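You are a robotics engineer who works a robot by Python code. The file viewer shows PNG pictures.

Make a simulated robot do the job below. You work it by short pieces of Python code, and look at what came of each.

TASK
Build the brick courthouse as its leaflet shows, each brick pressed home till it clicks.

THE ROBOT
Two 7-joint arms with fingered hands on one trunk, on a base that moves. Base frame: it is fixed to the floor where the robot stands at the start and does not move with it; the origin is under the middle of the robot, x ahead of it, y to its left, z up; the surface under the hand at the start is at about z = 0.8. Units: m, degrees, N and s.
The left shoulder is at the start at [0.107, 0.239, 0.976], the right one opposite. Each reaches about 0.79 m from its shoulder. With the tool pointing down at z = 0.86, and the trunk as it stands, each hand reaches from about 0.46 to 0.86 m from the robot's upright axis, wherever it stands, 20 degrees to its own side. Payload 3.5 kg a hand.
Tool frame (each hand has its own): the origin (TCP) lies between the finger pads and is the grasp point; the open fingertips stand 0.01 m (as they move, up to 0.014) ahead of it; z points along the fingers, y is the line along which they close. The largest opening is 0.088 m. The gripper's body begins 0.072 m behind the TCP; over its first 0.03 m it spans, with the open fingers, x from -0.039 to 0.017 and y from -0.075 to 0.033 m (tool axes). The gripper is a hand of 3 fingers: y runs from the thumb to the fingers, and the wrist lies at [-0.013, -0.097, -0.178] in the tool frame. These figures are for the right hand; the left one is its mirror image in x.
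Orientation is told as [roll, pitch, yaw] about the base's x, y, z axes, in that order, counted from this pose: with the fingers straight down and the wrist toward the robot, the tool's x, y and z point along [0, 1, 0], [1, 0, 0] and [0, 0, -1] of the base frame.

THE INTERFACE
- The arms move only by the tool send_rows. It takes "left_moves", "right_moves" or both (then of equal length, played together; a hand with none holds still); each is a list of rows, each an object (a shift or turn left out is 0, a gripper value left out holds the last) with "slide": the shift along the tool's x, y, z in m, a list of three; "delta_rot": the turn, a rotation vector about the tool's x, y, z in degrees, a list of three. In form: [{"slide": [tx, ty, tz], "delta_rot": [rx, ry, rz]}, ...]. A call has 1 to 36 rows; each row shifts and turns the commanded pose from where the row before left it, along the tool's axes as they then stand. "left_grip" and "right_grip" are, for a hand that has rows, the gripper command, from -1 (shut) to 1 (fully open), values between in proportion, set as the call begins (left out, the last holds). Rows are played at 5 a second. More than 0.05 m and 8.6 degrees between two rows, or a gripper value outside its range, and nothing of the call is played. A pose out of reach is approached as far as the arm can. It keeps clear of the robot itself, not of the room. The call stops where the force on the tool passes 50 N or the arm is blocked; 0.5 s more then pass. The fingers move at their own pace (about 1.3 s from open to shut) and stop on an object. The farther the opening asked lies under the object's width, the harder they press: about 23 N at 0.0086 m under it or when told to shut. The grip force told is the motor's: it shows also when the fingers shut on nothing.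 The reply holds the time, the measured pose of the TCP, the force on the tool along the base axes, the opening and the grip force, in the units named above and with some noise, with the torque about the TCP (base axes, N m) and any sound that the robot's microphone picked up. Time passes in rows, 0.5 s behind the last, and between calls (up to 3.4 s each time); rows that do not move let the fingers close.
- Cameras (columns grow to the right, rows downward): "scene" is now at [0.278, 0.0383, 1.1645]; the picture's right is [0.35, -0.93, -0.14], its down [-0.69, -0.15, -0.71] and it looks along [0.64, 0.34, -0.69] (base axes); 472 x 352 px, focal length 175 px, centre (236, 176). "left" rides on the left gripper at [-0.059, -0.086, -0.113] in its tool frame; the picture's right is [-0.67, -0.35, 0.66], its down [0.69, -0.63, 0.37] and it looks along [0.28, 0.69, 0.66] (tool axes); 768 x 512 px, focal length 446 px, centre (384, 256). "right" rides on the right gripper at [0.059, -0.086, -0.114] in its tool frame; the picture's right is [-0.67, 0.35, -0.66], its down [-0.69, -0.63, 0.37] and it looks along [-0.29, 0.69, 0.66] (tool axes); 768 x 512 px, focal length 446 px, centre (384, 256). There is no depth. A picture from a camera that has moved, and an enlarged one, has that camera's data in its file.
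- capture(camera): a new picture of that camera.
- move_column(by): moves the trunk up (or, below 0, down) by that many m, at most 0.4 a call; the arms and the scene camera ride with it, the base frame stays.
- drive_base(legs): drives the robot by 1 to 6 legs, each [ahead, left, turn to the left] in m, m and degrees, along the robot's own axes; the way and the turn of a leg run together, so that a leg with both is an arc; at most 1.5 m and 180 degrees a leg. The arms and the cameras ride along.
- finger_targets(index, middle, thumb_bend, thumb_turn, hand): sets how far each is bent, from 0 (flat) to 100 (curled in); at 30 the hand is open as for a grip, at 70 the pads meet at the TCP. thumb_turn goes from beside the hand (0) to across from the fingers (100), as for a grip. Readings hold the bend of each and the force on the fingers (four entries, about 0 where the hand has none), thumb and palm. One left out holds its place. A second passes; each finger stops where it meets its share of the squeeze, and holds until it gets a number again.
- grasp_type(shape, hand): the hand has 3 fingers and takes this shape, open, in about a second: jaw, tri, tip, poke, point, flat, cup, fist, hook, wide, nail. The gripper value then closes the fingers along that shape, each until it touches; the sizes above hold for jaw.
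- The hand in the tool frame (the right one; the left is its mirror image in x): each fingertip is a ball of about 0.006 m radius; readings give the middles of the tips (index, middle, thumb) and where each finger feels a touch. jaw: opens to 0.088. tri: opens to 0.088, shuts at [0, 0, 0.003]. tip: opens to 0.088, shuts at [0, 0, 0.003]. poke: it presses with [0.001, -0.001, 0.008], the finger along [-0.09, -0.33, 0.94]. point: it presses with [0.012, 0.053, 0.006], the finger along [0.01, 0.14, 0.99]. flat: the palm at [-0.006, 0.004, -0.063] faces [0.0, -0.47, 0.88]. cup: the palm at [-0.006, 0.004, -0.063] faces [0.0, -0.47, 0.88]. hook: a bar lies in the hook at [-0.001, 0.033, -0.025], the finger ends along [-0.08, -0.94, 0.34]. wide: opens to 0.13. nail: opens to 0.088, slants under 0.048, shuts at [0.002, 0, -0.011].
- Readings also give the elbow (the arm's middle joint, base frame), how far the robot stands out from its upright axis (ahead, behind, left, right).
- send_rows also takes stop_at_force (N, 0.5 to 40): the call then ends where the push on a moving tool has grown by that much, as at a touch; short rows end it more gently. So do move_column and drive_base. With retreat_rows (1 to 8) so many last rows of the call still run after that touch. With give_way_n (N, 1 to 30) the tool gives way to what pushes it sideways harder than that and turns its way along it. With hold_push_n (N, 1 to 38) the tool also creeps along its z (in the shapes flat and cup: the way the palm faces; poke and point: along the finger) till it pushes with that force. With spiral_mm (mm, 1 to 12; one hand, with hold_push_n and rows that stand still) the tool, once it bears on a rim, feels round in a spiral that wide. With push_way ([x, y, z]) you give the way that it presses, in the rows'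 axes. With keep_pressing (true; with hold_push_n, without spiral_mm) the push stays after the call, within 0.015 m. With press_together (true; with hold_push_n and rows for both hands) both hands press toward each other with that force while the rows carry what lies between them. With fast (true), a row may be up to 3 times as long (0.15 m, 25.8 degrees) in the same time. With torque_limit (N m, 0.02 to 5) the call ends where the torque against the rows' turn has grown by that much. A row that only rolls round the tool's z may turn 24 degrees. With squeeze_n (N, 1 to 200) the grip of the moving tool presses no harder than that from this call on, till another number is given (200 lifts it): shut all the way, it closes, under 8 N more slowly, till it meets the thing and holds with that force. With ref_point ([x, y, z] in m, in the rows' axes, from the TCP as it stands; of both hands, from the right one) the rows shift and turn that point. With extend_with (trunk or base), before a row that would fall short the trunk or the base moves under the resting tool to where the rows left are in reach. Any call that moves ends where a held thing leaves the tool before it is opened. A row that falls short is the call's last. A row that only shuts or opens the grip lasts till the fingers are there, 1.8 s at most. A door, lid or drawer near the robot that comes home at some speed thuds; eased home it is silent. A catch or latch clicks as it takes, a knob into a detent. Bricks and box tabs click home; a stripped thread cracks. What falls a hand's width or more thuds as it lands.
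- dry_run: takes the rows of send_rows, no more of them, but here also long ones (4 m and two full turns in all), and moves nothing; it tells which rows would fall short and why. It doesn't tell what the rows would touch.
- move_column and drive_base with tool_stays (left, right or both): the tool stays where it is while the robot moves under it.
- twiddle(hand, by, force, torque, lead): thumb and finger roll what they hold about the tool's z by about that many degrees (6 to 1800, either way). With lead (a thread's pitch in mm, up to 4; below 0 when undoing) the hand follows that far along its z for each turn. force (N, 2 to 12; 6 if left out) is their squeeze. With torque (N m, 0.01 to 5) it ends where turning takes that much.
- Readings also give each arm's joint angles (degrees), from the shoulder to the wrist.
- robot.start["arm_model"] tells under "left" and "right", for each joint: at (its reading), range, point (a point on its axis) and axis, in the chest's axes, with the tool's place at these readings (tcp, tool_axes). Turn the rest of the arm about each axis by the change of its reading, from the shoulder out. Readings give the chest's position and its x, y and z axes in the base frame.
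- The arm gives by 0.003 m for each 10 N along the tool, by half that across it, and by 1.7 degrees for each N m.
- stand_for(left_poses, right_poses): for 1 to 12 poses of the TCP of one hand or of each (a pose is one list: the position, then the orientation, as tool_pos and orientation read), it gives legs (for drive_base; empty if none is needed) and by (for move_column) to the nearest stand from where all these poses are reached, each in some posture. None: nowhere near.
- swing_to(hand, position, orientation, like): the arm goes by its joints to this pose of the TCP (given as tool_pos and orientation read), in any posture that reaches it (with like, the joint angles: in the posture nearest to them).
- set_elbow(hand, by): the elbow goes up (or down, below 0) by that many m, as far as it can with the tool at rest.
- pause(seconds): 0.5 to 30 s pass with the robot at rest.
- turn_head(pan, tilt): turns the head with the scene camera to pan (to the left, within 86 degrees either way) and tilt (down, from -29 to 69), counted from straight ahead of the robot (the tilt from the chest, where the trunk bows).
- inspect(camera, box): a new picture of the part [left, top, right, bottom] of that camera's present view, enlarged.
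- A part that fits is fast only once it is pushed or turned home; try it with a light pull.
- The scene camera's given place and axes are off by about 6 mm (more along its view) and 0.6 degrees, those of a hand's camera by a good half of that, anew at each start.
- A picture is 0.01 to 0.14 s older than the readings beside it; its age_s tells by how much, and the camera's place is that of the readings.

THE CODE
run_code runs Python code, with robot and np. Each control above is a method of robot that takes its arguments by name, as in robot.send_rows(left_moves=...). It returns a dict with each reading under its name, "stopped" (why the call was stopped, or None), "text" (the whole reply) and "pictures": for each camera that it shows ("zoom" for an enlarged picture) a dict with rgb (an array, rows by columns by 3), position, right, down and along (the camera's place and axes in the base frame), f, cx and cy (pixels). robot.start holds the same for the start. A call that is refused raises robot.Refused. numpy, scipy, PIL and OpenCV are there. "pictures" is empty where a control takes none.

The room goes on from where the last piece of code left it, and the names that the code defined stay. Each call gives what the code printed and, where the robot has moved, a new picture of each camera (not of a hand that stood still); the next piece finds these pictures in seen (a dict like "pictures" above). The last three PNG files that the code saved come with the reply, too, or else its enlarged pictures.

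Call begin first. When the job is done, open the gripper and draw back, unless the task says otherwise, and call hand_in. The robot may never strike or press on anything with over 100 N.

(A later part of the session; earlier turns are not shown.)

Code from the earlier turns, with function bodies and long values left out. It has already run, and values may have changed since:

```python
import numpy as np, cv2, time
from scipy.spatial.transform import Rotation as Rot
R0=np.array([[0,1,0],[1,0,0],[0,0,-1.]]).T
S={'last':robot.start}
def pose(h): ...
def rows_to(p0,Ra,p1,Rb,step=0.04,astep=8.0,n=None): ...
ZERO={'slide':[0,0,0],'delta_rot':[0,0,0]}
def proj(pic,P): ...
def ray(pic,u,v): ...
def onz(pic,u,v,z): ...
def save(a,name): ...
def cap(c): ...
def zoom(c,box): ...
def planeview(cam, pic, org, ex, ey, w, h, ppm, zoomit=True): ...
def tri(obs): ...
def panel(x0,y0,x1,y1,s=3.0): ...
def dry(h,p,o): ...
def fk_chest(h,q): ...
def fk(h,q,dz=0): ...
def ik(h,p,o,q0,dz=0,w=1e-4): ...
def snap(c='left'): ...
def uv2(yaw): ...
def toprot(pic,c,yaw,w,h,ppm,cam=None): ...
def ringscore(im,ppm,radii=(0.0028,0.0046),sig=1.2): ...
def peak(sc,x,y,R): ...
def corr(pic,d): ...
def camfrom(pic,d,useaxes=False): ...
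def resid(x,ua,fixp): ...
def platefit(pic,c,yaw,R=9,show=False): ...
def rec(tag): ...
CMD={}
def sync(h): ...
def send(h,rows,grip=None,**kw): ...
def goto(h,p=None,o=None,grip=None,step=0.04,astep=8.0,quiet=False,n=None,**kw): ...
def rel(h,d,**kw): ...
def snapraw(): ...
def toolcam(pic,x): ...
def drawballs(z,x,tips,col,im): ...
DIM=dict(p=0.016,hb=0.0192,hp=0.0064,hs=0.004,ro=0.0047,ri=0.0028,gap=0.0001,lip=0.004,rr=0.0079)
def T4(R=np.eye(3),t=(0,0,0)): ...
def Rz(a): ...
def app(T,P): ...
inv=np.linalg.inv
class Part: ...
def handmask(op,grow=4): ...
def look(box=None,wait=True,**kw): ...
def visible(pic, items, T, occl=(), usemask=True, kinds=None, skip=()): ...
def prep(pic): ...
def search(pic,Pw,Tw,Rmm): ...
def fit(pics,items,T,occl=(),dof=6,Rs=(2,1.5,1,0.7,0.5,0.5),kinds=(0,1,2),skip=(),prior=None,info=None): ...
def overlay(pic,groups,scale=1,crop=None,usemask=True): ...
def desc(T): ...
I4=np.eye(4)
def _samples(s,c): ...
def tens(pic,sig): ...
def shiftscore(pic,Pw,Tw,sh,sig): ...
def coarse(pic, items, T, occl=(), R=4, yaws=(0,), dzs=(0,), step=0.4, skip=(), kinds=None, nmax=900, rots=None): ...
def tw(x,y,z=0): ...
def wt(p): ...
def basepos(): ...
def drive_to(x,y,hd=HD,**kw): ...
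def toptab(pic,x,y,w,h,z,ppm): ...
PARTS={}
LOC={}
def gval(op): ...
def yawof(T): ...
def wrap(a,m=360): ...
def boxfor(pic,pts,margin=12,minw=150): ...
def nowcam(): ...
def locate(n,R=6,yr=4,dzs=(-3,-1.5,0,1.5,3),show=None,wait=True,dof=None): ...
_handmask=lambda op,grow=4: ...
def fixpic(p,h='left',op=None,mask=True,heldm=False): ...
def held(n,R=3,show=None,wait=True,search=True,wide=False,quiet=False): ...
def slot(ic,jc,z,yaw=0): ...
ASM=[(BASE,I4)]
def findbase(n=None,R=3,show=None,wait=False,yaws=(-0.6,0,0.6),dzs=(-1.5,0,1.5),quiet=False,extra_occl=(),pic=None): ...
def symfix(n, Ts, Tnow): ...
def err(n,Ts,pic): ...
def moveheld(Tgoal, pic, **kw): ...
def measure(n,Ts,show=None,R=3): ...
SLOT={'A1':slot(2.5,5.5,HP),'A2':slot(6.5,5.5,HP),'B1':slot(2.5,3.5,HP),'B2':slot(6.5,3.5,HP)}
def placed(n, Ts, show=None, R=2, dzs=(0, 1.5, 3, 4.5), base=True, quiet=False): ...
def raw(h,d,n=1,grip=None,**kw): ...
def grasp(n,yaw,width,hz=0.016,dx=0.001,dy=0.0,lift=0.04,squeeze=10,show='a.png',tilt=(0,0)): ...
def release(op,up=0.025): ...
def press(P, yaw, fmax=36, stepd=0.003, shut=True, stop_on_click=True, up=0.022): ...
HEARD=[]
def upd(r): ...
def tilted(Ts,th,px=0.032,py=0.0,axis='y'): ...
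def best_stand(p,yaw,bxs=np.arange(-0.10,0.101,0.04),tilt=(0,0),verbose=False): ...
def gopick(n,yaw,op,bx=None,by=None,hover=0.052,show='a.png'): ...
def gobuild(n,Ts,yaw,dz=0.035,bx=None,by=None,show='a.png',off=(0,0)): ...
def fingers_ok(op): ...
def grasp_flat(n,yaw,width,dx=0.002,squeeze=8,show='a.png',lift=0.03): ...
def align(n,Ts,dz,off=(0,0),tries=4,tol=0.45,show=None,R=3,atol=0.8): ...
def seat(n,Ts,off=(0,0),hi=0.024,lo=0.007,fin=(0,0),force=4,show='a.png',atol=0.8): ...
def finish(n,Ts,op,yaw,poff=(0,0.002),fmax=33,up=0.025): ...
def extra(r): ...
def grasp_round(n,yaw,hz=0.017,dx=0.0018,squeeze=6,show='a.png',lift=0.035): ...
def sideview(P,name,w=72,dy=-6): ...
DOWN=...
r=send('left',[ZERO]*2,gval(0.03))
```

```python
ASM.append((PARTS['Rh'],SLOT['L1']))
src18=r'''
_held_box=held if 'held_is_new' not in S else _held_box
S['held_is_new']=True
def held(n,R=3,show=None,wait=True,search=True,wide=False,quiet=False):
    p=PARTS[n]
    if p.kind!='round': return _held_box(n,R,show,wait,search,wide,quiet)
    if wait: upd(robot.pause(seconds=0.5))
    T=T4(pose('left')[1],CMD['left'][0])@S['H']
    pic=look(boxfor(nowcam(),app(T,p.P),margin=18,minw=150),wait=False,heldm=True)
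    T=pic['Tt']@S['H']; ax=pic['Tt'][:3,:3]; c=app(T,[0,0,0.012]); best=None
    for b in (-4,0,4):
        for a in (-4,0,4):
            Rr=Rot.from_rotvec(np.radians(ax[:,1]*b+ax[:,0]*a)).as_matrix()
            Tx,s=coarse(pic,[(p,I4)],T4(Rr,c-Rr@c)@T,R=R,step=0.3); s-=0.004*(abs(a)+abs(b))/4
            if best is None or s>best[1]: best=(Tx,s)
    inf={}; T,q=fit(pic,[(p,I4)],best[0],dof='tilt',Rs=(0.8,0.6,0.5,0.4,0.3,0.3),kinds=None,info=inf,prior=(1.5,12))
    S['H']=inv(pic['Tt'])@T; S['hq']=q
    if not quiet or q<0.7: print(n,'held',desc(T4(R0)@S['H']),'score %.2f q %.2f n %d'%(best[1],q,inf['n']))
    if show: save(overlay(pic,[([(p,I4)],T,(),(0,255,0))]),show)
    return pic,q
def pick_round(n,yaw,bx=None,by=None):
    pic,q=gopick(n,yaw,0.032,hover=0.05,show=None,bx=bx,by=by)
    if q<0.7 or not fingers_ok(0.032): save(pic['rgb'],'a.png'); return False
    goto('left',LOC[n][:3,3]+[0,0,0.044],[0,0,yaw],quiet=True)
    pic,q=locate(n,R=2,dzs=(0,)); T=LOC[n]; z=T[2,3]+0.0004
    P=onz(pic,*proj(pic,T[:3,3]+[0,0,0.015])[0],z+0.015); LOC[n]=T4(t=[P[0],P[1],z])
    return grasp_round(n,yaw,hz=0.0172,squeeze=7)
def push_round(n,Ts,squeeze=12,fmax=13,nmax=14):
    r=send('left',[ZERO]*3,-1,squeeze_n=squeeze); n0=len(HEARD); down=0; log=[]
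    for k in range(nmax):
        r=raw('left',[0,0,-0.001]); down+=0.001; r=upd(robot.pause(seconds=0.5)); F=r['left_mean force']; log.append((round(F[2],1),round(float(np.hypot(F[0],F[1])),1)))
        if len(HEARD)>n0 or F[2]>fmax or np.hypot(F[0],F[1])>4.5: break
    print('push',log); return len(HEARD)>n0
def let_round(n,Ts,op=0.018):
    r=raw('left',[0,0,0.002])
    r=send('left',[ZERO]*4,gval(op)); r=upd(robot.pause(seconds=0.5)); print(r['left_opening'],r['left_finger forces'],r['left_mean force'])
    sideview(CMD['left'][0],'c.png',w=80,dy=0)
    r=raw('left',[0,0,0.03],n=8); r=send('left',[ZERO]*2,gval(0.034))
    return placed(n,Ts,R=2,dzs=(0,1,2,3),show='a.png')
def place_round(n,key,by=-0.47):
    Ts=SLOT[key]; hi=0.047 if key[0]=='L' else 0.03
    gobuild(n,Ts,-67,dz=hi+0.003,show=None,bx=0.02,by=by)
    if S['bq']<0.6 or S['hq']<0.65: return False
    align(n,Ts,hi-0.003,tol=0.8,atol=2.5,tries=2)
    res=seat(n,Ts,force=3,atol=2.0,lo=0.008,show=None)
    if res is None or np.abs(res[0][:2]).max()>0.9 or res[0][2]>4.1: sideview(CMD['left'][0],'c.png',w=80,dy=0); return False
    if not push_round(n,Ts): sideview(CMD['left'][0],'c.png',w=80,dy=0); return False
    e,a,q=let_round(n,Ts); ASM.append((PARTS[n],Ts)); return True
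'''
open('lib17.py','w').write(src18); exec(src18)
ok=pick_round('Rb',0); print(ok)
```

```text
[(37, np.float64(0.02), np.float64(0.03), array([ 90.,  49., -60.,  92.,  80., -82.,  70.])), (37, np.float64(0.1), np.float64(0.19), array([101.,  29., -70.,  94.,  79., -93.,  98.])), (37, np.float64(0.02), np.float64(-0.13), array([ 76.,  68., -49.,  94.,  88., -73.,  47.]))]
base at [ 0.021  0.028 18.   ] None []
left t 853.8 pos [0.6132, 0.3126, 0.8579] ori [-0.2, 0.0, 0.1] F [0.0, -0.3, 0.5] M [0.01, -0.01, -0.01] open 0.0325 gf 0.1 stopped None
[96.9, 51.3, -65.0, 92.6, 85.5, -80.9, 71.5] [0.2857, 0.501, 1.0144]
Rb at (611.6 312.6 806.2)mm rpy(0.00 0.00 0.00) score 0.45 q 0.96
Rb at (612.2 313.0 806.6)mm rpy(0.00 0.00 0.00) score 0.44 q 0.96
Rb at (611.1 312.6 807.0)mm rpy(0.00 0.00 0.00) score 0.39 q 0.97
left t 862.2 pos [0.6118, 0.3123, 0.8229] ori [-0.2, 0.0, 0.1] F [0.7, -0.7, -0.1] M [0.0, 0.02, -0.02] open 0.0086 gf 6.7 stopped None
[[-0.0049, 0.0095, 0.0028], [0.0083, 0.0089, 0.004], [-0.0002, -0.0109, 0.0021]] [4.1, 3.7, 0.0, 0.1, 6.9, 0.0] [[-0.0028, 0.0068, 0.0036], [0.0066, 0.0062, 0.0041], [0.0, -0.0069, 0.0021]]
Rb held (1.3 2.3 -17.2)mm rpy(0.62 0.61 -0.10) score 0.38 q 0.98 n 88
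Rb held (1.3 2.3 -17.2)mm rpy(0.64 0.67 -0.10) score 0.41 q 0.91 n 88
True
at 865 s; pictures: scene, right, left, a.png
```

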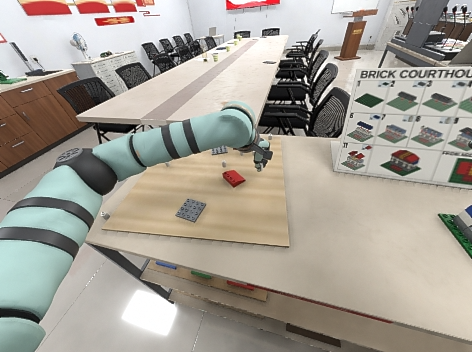

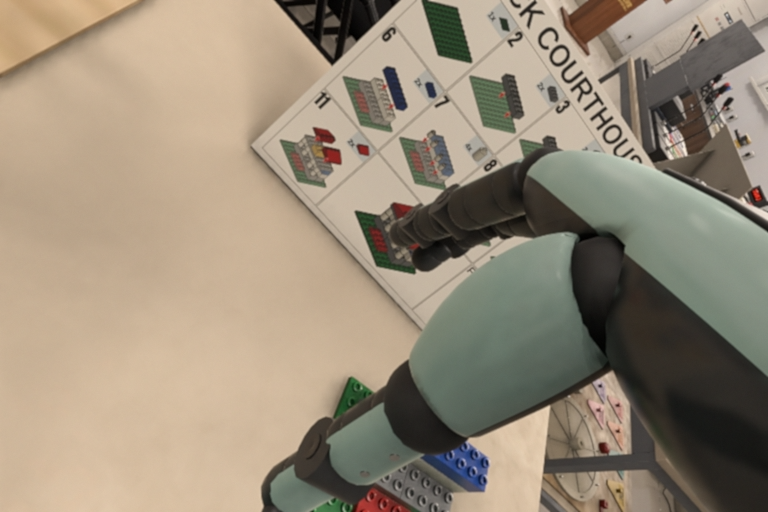

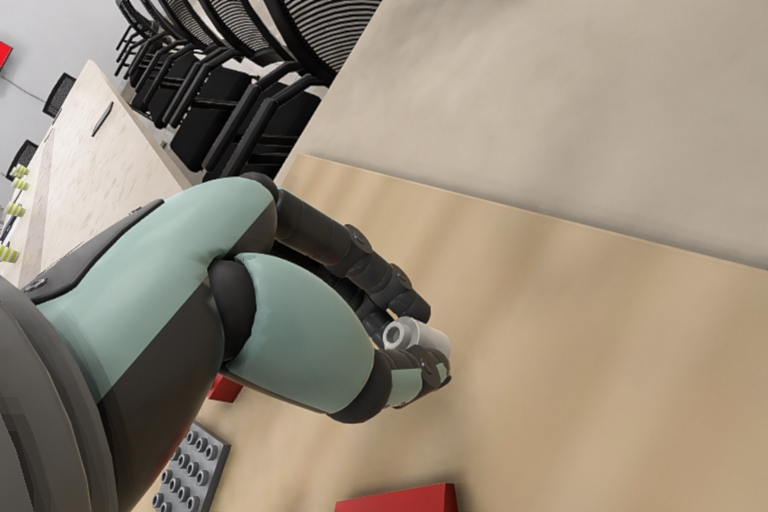

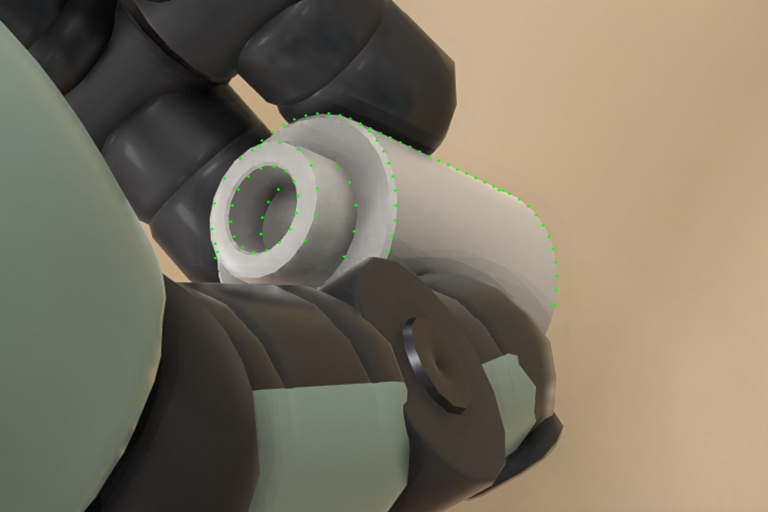

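```python
src19=r'''
def scenefit(P,w=84,occl=(),R=None):
    sc=cap('scene'); M0=S.get('Msc'); uv=proj(sc,P)[0]; h=w*352/472
    z=dict(zoom('scene',[uv[0]-w/2,uv[1]-h/2,uv[0]+w/2,uv[1]+h/2]))
    a=z['rgb'].astype(int); teal=(a[...,1]>a[...,0]+18)&(np.abs(a[...,1]-a[...,2])<16)&(a[...,0]>70)
    dark=a.max(2)<78
    m=cv2.morphologyEx((teal|dark).astype(np.uint8),cv2.MORPH_OPEN,np.ones((7,7),np.uint8)); z['mask']=cv2.dilate(m,np.ones((5,5),np.uint8))>0
    T0=S['TB']; best=(None,-9)
    T,s=coarse(z,ASM,T0,occl,R=R or 10,yaws=(-0.7,0,0.7),dzs=(-8,-4,0,4,8),step=0.7,kinds=(0,1,2))
    T,q=fit(z,ASM,T,occl,dof=6,Rs=(1.5,1.2,1,0.8,0.7,0.7),kinds=(0,1,2,4,5))
    M=T0@inv(T); z['position']=app(M,z['position'])
    for k in('right','down','along'): z[k]=M[:3,:3]@z[k]
    return z,q,s,(T[:3,3]-T0[:3,3])*1000
def refine_round(n,show=None):
    p=PARTS[n]; hp,q=held(n,quiet=True); findbase(n,quiet=True); T=hp['Tt']@S['H']
    z,qs,s,d=scenefit(T[:3,3]+[0,0,-0.005],occl=[(p,T)])
    occl=[(a,S['TB']@b) for a,b in ASM]; u=app(T,[0,0,0.012])-hp['position']; u/=np.linalg.norm(u); sc=[]; ds=np.arange(-4,4.01,0.2)
    P,Tn,K,I=visible(z,[(p,I4)],T,occl,kinds=(0,1,2,3,4))
    for dd in ds: sc.append(shiftscore(z,app(T4(t=u*dd/1000)@T,P),Tn@T[:3,:3].T,np.zeros((1,2)),0.7)[0])
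    dd=ds[int(np.argmax(sc))]; print('  scene q %.2f s %.2f d'%(qs,s),d.round(1),'depth fix %.1f score %.2f (at 0: %.2f) n %d'%(dd,max(sc),sc[20],len(P)))
    if qs>0.4 and max(sc)>0.45 and abs(dd)<3.5:
        T=T4(t=u*dd/1000)@T; S['H']=inv(hp['Tt'])@T; print('  H',desc(T4(R0)@S['H']))
    if show: save(overlay(z,[(ASM,S['TB'],[(p,T)],(255,0,0)),([(p,I4)],T,occl,(0,255,0))],2),show)
'''
open('lib18.py','w').write(src19); exec(src19)
n='Rb'; Ts=SLOT['L3']
gobuild(n,Ts,-67,dz=0.05,show=None,bx=0.02,by=-0.48)
align(n,Ts,0.03,tol=1,atol=2.5,tries=2)
refine_round(n,show='a.png')
```

```text
base at [ 0.029 -0.479 18.1  ] None []
left t 874.1 pos [0.663, -0.2054, 0.892] ori [-0.1, -0.1, -67.2] F [0.3, -0.9, -0.5] M [0.01, 0.01, 0.02] open 0.0087 gf 7.2 stopped None
[86.2, 56.4, -45.6, 99.5, 127.9, -88.3, 0.3] [0.411, 0.0459, 0.9872]
Rb held (1.3 1.8 -17.1)mm rpy(-2.15 0.57 -0.13) score 0.38 q 0.84 n 85
base (682.6 -226.2 800.3)mm rpy(-0.07 -0.01 -67.10) score 0.71 q 0.82 n 2149
(array([-1.0353,  0.3908, 49.7169]), array([-2.2678,  0.4707,  0.0091]))
  err mm [-1.87  0.35 50.16] deg [-0.99  1.64  0.01] q 0.85 0.82 F [-0.1, -0.25, -0.35] H (0.4 1.8 -16.7)mm rpy(-0.87 1.75 -0.08)
  err mm [ 1.41 -1.03 30.26] deg [-1.2  -0.34 -0.  ] q 0.86 0.84 F [-0.08, 0.13, 0.22] H (1.0 1.8 -16.7)mm rpy(-2.02 1.21 -0.08)
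  scene q 0.84 s 0.58 d [ 5.5  2.4 -2.7] depth fix -2.6 score 0.59 (at 0: 0.10) n 45
  H (-0.4 0.8 -14.7)mm rpy(-2.11 1.18 -0.07)
at 878 s; pictures: scene, right, left, a.png
```

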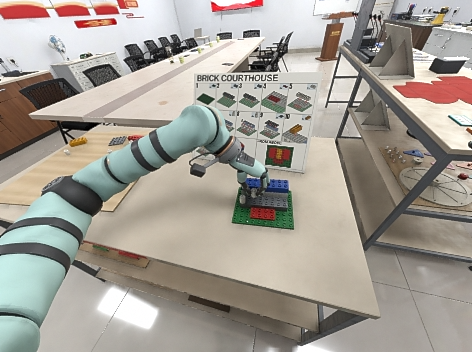

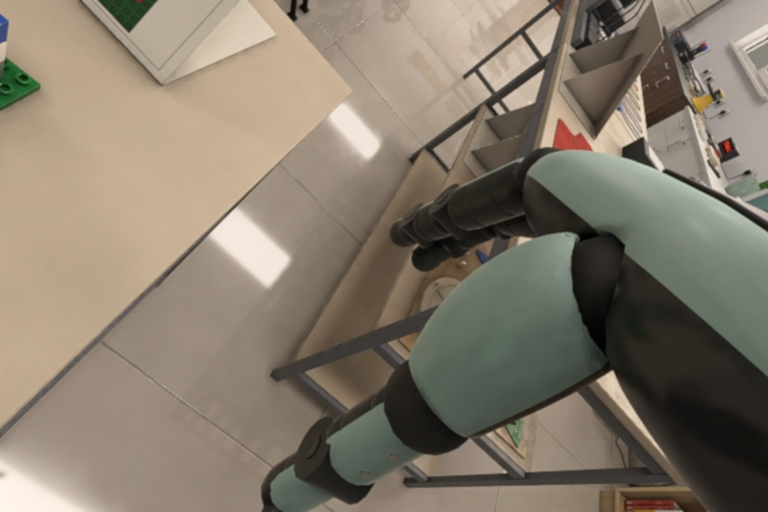

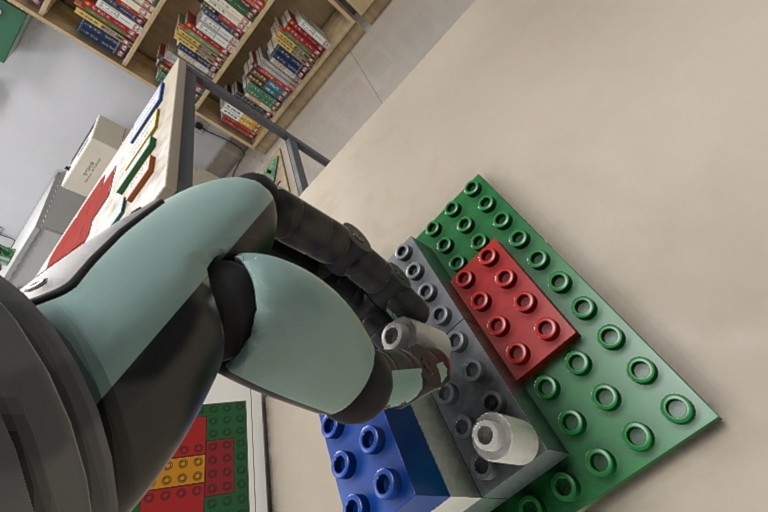

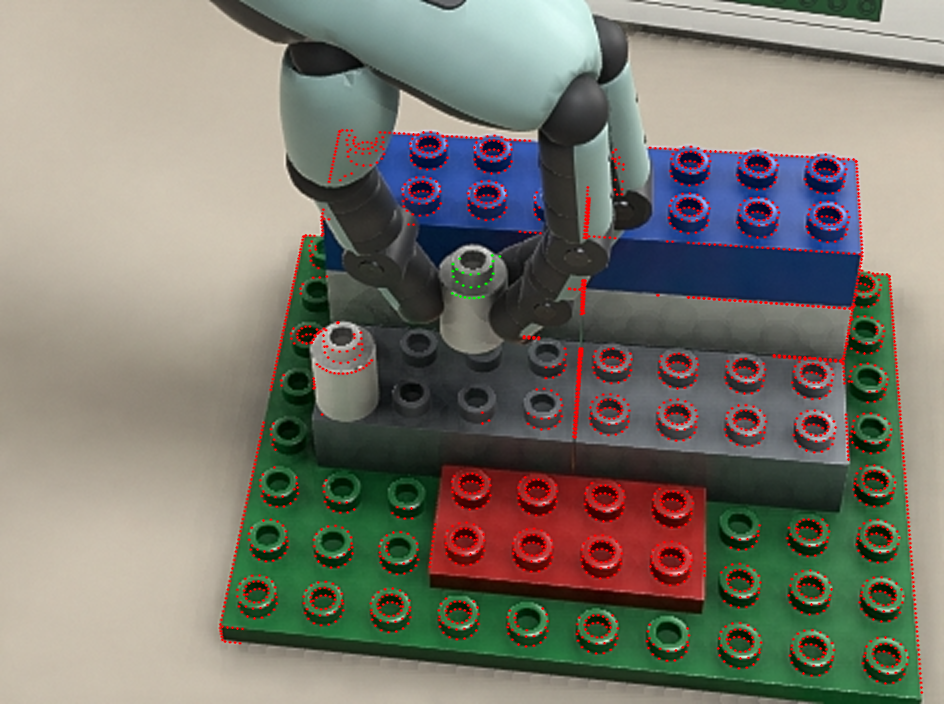

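```python
align(n,Ts,0.009,tol=0.8,atol=2.0,tries=3)
refine_round(n)
res=seat(n,Ts,force=3,atol=2.0,lo=0.008,show=None)
refine_round(n,show='a.png'); pic,e,a,Tg=measure(n,Ts)
```

```text
err mm [-0.17 -1.89 32.25] deg [-0.75 -0.6  -0.  ] q 0.84 0.84 F [-0.25, 0.11, -0.23] H (-0.5 0.9 -14.6)mm rpy(-1.57 0.96 -0.08)
  err mm [0.47 0.28 8.87] deg [-0.14 -0.92 -0.  ] q 0.82 0.83 F [-0.15, 0.07, 0.05] H (-0.3 1.1 -14.6)mm rpy(-0.90 0.64 -0.08)
  scene q 0.83 s 0.57 d [ 5.8  2.1 -2.9] depth fix 0.0 score 0.63 (at 0: 0.63) n 44
  H (-0.2 1.1 -14.6)mm rpy(-0.81 0.52 -0.08)
  err mm [0.61 0.37 8.79] deg [-0.03 -1.02 -0.  ] q 0.83 0.83 F [-0.23, -0.11, 0.1] H (-0.1 1.2 -14.7)mm rpy(-0.81 0.54 -0.08)
  err mm [-0.1   0.53  8.16] deg [ 0.26 -0.37  0.  ] q 0.82 0.82 F [-0.18, 0.33, -0.15] H (-0.1 1.2 -14.8)mm rpy(-0.87 0.56 -0.08)
  err mm [-0.03  0.54  8.1 ] deg [ 0.26 -0.31  0.  ] q 0.82 0.82 F [-0.09, -0.06, 0.03] H (-0.1 1.2 -14.8)mm rpy(-0.86 0.63 -0.08)
  err mm [0.02 0.55 8.03] deg [ 0.26 -0.3   0.  ] q 0.82 0.83 F [0.32, 0.27, 0.25] H (-0.0 1.2 -14.9)mm rpy(-0.88 0.65 -0.08)
  err mm [0.67 0.62 7.42] deg [ 0.24 -0.3   0.  ] q 0.82 0.84 F [0.09, -0.23, -0.13] H (0.0 1.3 -15.0)mm rpy(-0.91 0.65 -0.08)
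  err mm [0.16 1.   7.84] deg [ 0.27 -0.05  0.  ] q 0.83 0.82 F [-0.22, -0.03, -0.28] H (-0.1 1.7 -15.0)mm rpy(-0.87 0.90 -0.09)
not aligned
  scene q 0.84 s 0.48 d [ 7.3  2.6 -3.3] depth fix -0.4 score 0.49 (at 0: 0.45) n 30
  H (-0.3 1.6 -14.7)mm rpy(-0.83 0.80 -0.09)
  err mm [0.01 0.92 8.03] deg [ 0.31 -0.12  0.  ] q 0.83 0.83 F [-0.25, 0.01, -0.05] H (-0.2 1.6 -14.8)mm rpy(-0.81 0.84 -0.09)
at 887 s; pictures: scene, left, a.png
```

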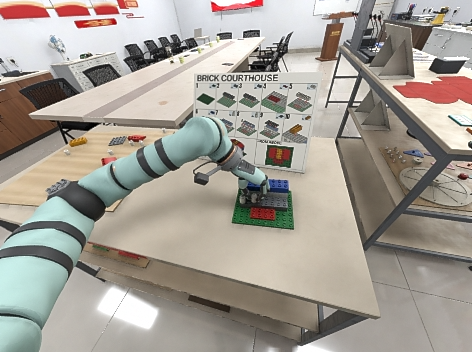

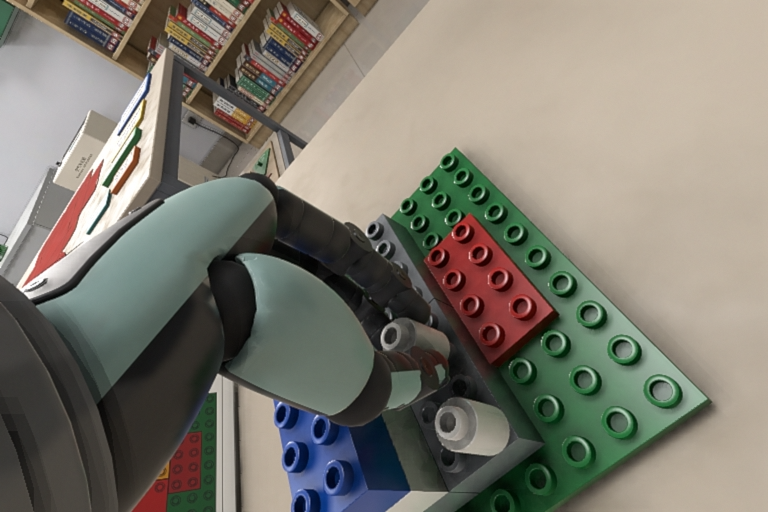

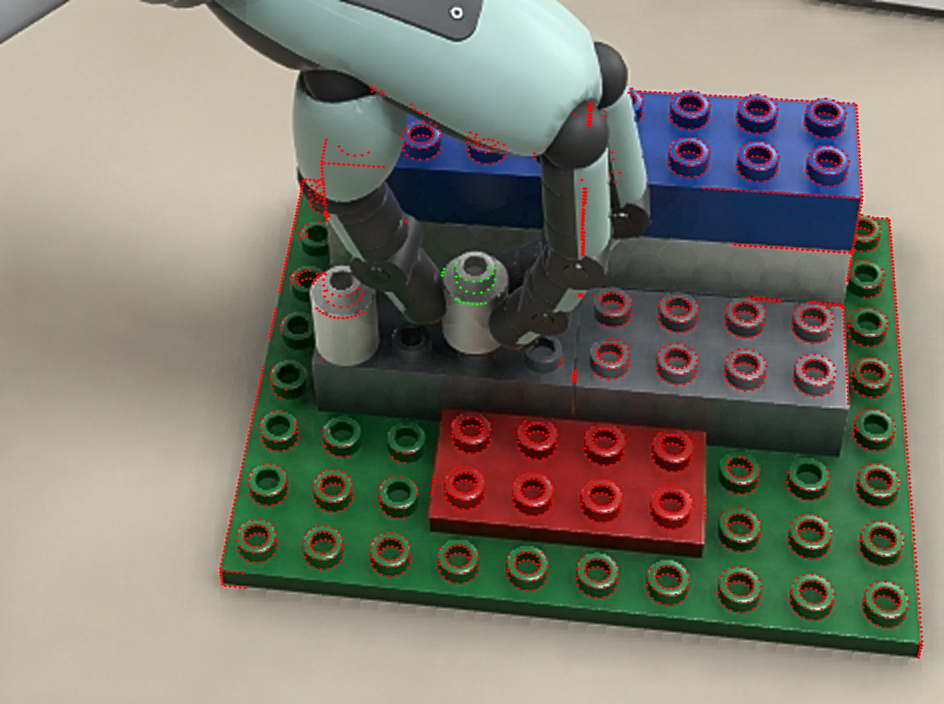

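```python
src20=r'''
def moveheld(Tgoal,pic,hop=0.0,**kw):
    Tt=Tgoal@inv(S['H']); dR=Tt[:3,:3]@pic['Tt'][:3,:3].T
    p1=CMD['left'][0]+Tt[:3,3]-pic['Tt'][:3,3]; R1=dR@CMD['left'][1]; p0,Ra=CMD['left']
    if np.linalg.norm(p1-p0)<0.003 and hop>0:
        up=p1+[0,0,hop]; rows=rows_to(p0,Ra,up,R1,n=1)+[ZERO]+rows_to(up,R1,p1,R1,n=2); return send('left',rows)
    return goto('left',p1,R1,quiet=True,**kw)
def align(n,Ts,dz,off=(0,0),tries=4,tol=0.45,show=None,R=3,atol=0.8):
    for k in range(tries):
        pic,e,a,Tg=measure(n,Ts,show,R); R=3
        d=e-[off[0]*1000,off[1]*1000,dz*1000]
        if PARTS[n].kind=='round': a=a*[1,1,0]
        if np.abs(d[:2]).max()<tol and abs(d[2])<1.2 and np.abs(a).max()<atol: return True
        if S['hq']<0.6 or S['bq']<0.45: print('poor fit'); return False
        if k<tries-1:
            g=np.where(np.abs(d)>1.5,1.0,0.8); ga=np.where(np.abs(a)>1.5,1.0,np.where(np.abs(a)>atol*0.6,0.7,0))
            Tn=inv(S['TB'])@pic['Tt']@S['H']
            Tgo=T4(Rot.from_rotvec(np.radians(-a*ga)).as_matrix()@Tn[:3,:3],Tn[:3,3]-d*g/1000)
            r=moveheld(S['TB']@Tgo,pic,hop=0.004,step=0.015,**({'stop_at_force':4} if abs(d[2])>5 else {}))
            if r['stopped']: print('bumped on the way',r['left_ft_force'])
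    return False
'''
open('lib19.py','w').write(src20); exec(src20)
r=rel('left',[0,0,0.012],quiet=True)
Rn=Rz(-15)@CMD['left'][1]; c=CMD['left'][0]+CMD['left'][1]@S['H'][:3,3]
r=goto('left',c-Rn@S['H'][:3,3],Rn)
align(n,Ts,0.008,tol=0.8,atol=2.0,tries=3)
refine_round(n)
res=seat(n,Ts,force=3,atol=2.0,lo=0.008,show=None)
refine_round(n,show='a.png'); pic,e,a,Tg=measure(n,Ts)
```

```text
left t 888.0 pos [0.6632, -0.2061, 0.8607] ori [1.1, -1.1, -81.8] F [0.5, -0.2, -0.1] M [-0.03, 0.03, 0.0] open 0.0101 gf 6.9 stopped None
  err mm [-0.5  -0.34 20.22] deg [-0.12 -0.16 -0.  ] q 0.83 0.84 F [0.05, 0.19, -0.18] H (-0.3 1.2 -14.9)mm rpy(-1.06 0.80 -0.09)
  err mm [ 0.06 -0.65  8.44] deg [-0.21  0.   -0.  ] q 0.80 0.83 F [-0.01, -0.32, 0.06] H (-0.3 1.2 -14.9)mm rpy(-1.13 0.95 -0.09)
  scene q 0.84 s 0.56 d [ 5.9  2.2 -2.5] depth fix -0.6 score 0.50 (at 0: 0.43) n 35
  H (-0.6 1.0 -14.5)mm rpy(-1.15 0.99 -0.09)
  err mm [-0.23 -0.76  8.8 ] deg [-0.17 -0.2  -0.  ] q 0.81 0.83 F [0.17, 0.02, -0.25] H (-0.5 1.1 -14.6)mm rpy(-1.05 0.77 -0.09)
  err mm [0.77 0.02 7.73] deg [-0.18 -1.14  0.  ] q 0.83 0.84 F [-0.03, 0.42, -0.05] H (-0.4 0.8 -14.6)mm rpy(-0.86 -0.15 -0.07)
  err mm [0.41 0.01 7.72] deg [-0.3  -1.19  0.  ] q 0.83 0.84 F [-0.26, -0.23, 0.0] H (-0.3 1.0 -14.6)mm rpy(-0.94 -0.24 -0.07)
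  err mm [0.65 0.32 2.66] deg [ 1.02 -1.05  0.01] q 0.82 0.85 F [0.18, -0.16, 1.99] H (-0.3 1.4 -14.6)mm rpy(0.29 0.25 -0.10)
  scene q 0.84 s 0.54 d [ 6.1  2.8 -2.8] depth fix -0.4 score 0.47 (at 0: 0.45) n 27
  H (-0.4 1.3 -14.4)mm rpy(0.30 0.26 -0.10)
  err mm [0.48 0.28 2.89] deg [ 1.08 -1.13  0.01] q 0.83 0.85 F [0.06, -0.06, 1.51] H (-0.4 1.4 -14.4)mm rpy(0.38 0.18 -0.10)
at 898 s; pictures: scene, left, a.png
```

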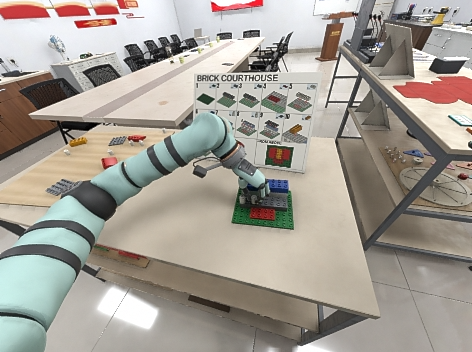

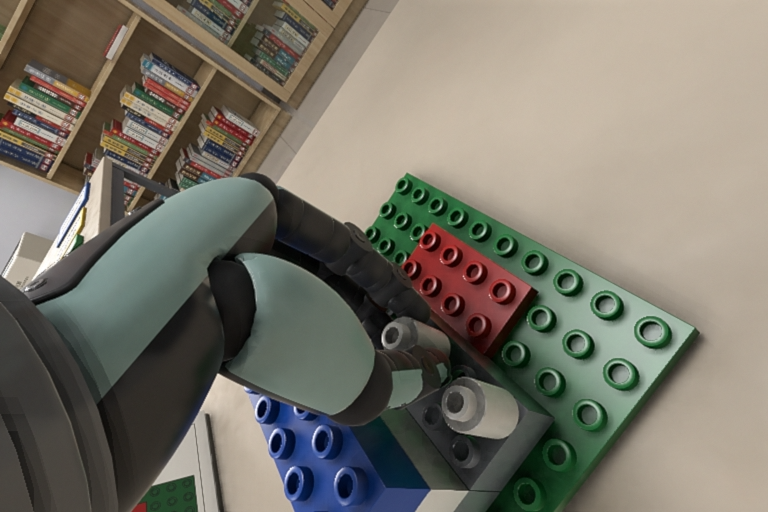

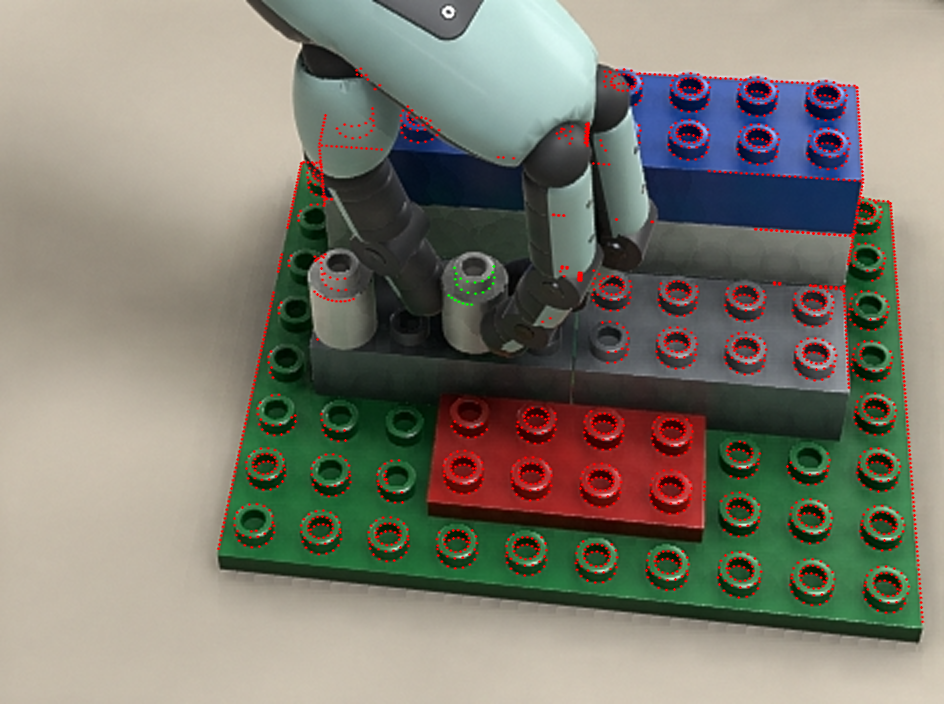

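```python
DIM['rr']=0.00775
for k in list(PARTS):
    if PARTS[k].kind=='round': PARTS[k]=Part('round',1,1,k)
ASM[:]=[(PARTS.get(p.name,p),T) for p,T in ASM]
ok=push_round(n,Ts,squeeze=12,fmax=9,nmax=9); print(ok)
sideview(CMD['left'][0],'c.png',w=80,dy=0)
pic,e,a,Tg=measure(n,Ts); print(S['last']['left_finger forces'],S['last'].get('left_touch'))
```

```text
HEARD 902.6 click
push [(1.1, 0.2), (3.3, 1.3), (3.8, 1.0), (4.2, 1.3), (5.3, 1.1)]
True
  err mm [ 0.69  0.16 -0.22] deg [ 0.21 -0.53  0.  ] q 0.81 0.85 F [0.52, 0.71, 5.4] H (-0.0 1.4 -14.5)mm rpy(-0.67 0.56 -0.09)
[7.2, 7.7, 0.0, 0.0, 14.2, 0.0] [[-0.0026, 0.0076, 0.0035], [0.007, 0.0063, 0.0027], [-0.0005, -0.0076, 0.0031]]
at 904 s; pictures: scene, left, c.png
```

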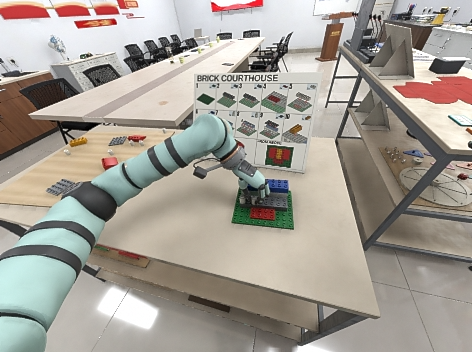

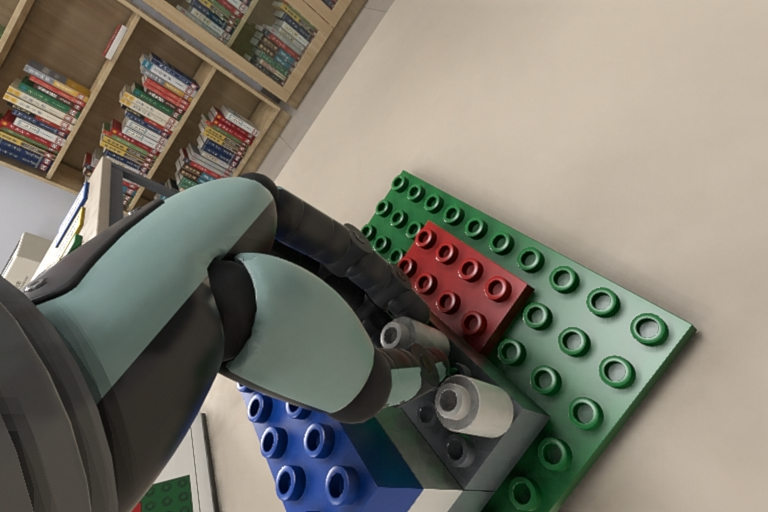

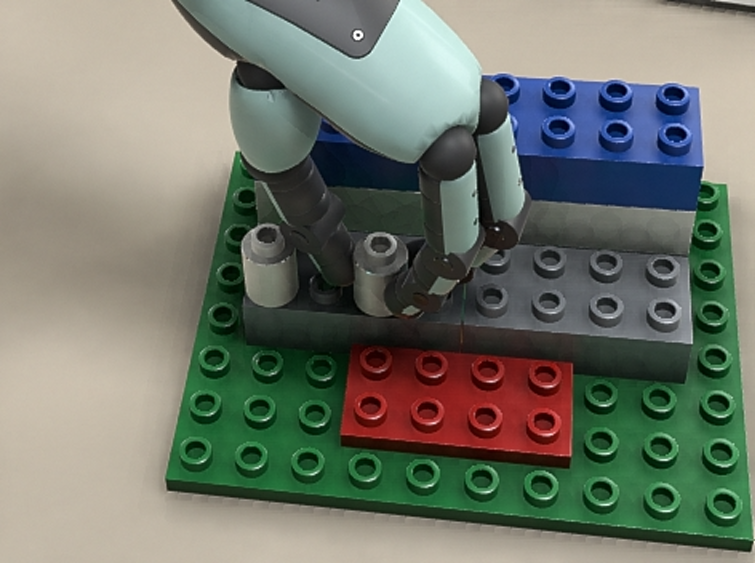

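```python
src21=r'''
def let_round(n,Ts,op=0.018,shift=0.001):
    r=raw('left',[0,0,0.002])
    r=send('left',[ZERO,{'slide':[0,shift,0],'delta_rot':[0,0,0]},ZERO,ZERO],gval(op)); r=upd(robot.pause(seconds=0.5)); print(r['left_opening'],r['left_finger forces'],r['left_mean force'])
    r=raw('left',[0,0,0.03],n=8); r=send('left',[ZERO]*2,gval(0.036))
    out=placed(n,Ts,R=2,dzs=(0,1,2,3)); sideview(app(S['TB'],[0,-0.01,0.04]),'c.png',w=80,dy=0); return out
def place_round(n,key,yaw=-67,by=-0.48):
    Ts=SLOT[key]; hi=0.047 if key[0]=='L' else 0.03
    gobuild(n,Ts,yaw,dz=hi+0.003,show=None,bx=0.025,by=by)
    if S['bq']<0.6 or S['hq']<0.65: return False
    align(n,Ts,0.028,tol=1.0,atol=2.5,tries=2); refine_round(n)
    align(n,Ts,0.008,tol=1.0,atol=2.5,tries=2); refine_round(n)
    res=seat(n,Ts,force=3,atol=2.0,lo=0.008,show=None)
    if res is None or np.abs(res[0][:2]).max()>1.0 or res[0][2]>4.1: refine_round(n,show='a.png'); return False
    if not push_round(n,Ts,fmax=10): refine_round(n,show='a.png'); return False
    e,a,q=let_round(n,Ts); ASM.append((PARTS[n],Ts)); return True
'''
open('lib20.py','w').write(src21); exec(src21)
src18=src18.replace("z=T[2,3]+0.0004","z=T[2,3]"); exec(src18[src18.index('def pick_round'):src18.index('def push_round')])
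e,a,q=let_round(n,Ts); ASM.append((PARTS[n],Ts))
```

```text
0.0173 [0.1, 0.2, 0.0, 0.0, 1.7, 0.0] [0.81, -0.35, 1.32]
Rb placed err mm [-0.6  -0.2   1.11] deg [-0. -0. -0.] q 0.88 n 91 base q 0.84
at 910 s; pictures: scene, left, c.png
```

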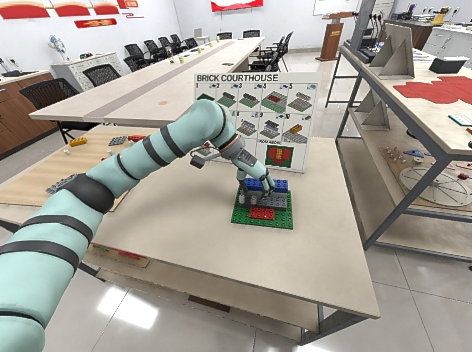

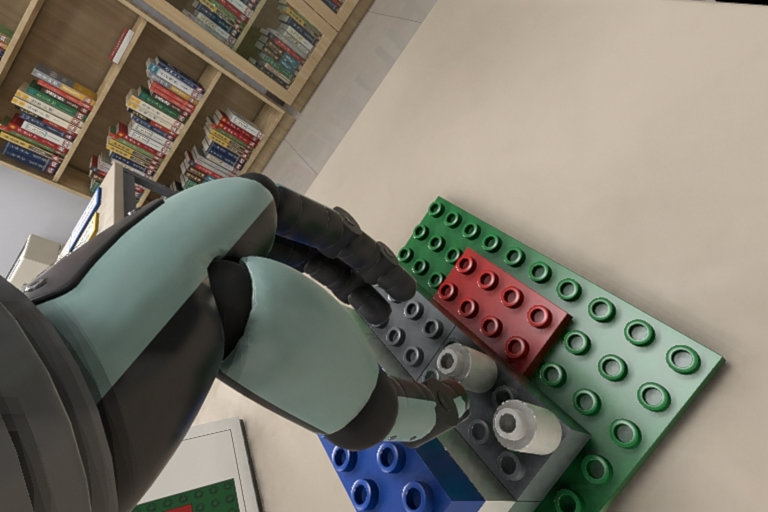

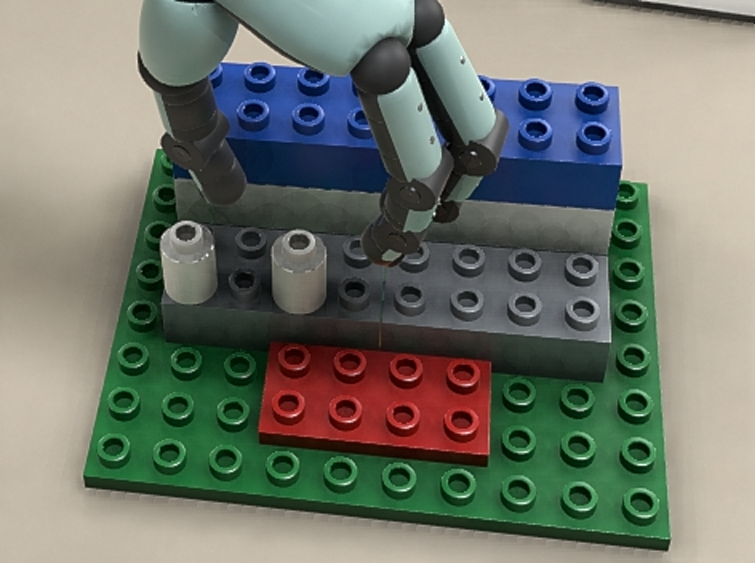

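```python
ok=pick_round('Ra',-20); print(ok)
if ok: print(place_round('Ra','L6',yaw=-70,by=-0.50))
```

```text
[(38, np.float64(0.1), np.float64(0.24), array([ 90.,  40., -57.,  88.,  84., -79.,  51.])), (37, np.float64(0.1), np.float64(0.0), array([ 66.,  65., -33.,  93., 100., -79.,  20.])), (37, np.float64(0.1), np.float64(0.16), array([ 85.,  51., -54.,  94.,  89., -76.,  43.]))]
base at [ 0.047  0.223 17.8  ] None []
base at [ 0.102  0.247 17.9  ] None []
left t 923.0 pos [0.6152, 0.4549, 0.8584] ori [0.0, -0.2, -20.3] F [-0.2, 0.0, 0.2] M [-0.04, 0.01, 0.01] open 0.0326 gf 0.1 stopped None
[97.8, 42.1, -63.0, 89.6, 89.2, -76.9, 54.1] [0.3185, 0.6987, 1.0032]
Ra at (615.1 456.4 807.8)mm rpy(0.00 0.00 0.00) score 0.43 q 0.94
Ra at (614.9 457.1 807.4)mm rpy(0.00 0.00 0.00) score 0.43 q 0.96
Ra at (615.5 456.6 807.4)mm rpy(0.00 0.00 0.00) score 0.43 q 0.97
left t 932.0 pos [0.6147, 0.4551, 0.8259] ori [0.0, -0.2, -20.3] F [0.2, -0.4, 0.4] M [0.02, 0.0, -0.04] open 0.0085 gf 7.1 stopped None
[[-0.0046, 0.0095, 0.0034], [0.01, 0.0103, 0.0039], [-0.0007, -0.0125, 0.0013]] [3.6, 3.1, 0.0, 0.0, 6.4, 0.0] [[-0.0028, 0.0058, 0.0036], [0.0074, 0.0056, 0.0036], [0.0004, -0.0066, 0.0018]]
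Ra held (-0.1 2.8 -17.3)mm rpy(0.10 0.98 20.30) score 0.37 q 0.97 n 77
Ra held (-0.2 3.2 -17.2)mm rpy(0.98 0.14 20.30) score 0.37 q 0.94 n 75
True
base at [ 0.041  0.251 18.1  ] None []
base at [ 0.019 -0.5   17.6  ] None []
left t 947.4 pos [0.6801, -0.2479, 0.8927] ori [0.0, 0.0, -69.8] F [0.2, 1.0, 0.6] M [0.0, 0.02, 0.0] open 0.0081 gf 7.3 stopped None
[88.3, 51.2, -46.5, 95.3, 127.0, -89.7, -0.5] [0.433, 0.0065, 0.9865]
Ra held (-1.2 3.6 -17.0)mm rpy(2.01 2.73 20.33) score 0.38 q 0.87 n 72
base (682.6 -224.2 801.0)mm rpy(-0.19 0.10 -67.32) score 0.66 q 0.82 n 1765
(array([-2.2479, -0.0043, 49.3446]), array([ 1.2498,  3.0612, -0.047 ]))
  err mm [-2.15  0.02 49.42] deg [ 1.39  2.62 -0.04] q 0.86 0.82 F [0.01, 0.1, 0.07] H (-1.2 3.6 -17.0)mm rpy(2.01 2.27 20.33)
  err mm [ 0.06 -0.44 28.57] deg [ 1.26 -0.92  0.01] q 0.90 0.85 F [-0.19, -0.05, -0.18] H (-1.2 3.8 -16.9)mm rpy(1.74 1.39 20.32)
  scene q 0.85 s 0.60 d [ 5.4  3.4 -3.1] depth fix -0.2 score 0.60 (at 0: 0.58) n 23
  H (-0.8 3.2 -16.7)mm rpy(-0.53 1.77 20.16)
  err mm [ 0.22 -1.12 28.81] deg [-1.55 -0.95 -0.01] q 0.89 0.85 F [0.11, 0.29, -0.13] H (-1.0 3.2 -16.7)mm rpy(-0.95 2.22 20.17)
  err mm [ 0.92 -0.38  8.19] deg [-0.41 -1.15 -0.01] q 0.88 0.84 F [-0.11, 0.22, -0.16] H (-0.9 3.1 -16.7)mm rpy(-1.23 2.23 20.17)
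  scene q 0.84 s 0.58 d [ 5.5  2.7 -2.9] depth fix 0.6 score 0.45 (at 0: 0.38) n 18
  H (-1.7 3.2 -17.0)mm rpy(0.34 4.49 20.29)
  err mm [-0.04  0.3   7.98] deg [ 2.01  1.34 -0.01] q 0.85 0.85 F [0.23, 0.01, 0.19] H (-1.9 3.8 -16.9)mm rpy(1.84 3.88 20.32)
  err mm [0.64 0.29 7.62] deg [0.46 0.1  0.  ] q 0.86 0.86 F [-0.16, -0.06, 0.06] H (-1.7 3.9 -17.0)mm rpy(2.06 3.34 20.30)
  err mm [-0.38  0.03  8.54] deg [0.45 0.03 0.  ] q 0.84 0.86 F [0.16, 0.33, 0.1] H (-1.7 4.0 -17.0)mm rpy(2.03 3.27 20.30)
  err mm [0.38 0.21 3.27] deg [ 0.01 -0.45 -0.  ] q 0.88 0.86 F [-0.25, -0.21, 0.28] H (-1.6 4.0 -17.0)mm rpy(1.47 2.94 20.29)
   HEARD 966.2 click
push [(1.0, 0.7), (2.6, 0.5), (3.3, 0.4), (2.9, 0.4), (3.3, 0.4), (3.5, 0.5)]
0.0187 [0.0, 0.0, 0.0, 0.0, 0.1, 0.0] [0.08, -0.02, -0.01]
Ra placed err mm [-1.02 -0.53  1.46] deg [ 0. -0.  0.] q 0.91 n 76 base q 0.85
True
at 973 s; pictures: scene, right, left, a.png, c.png
```

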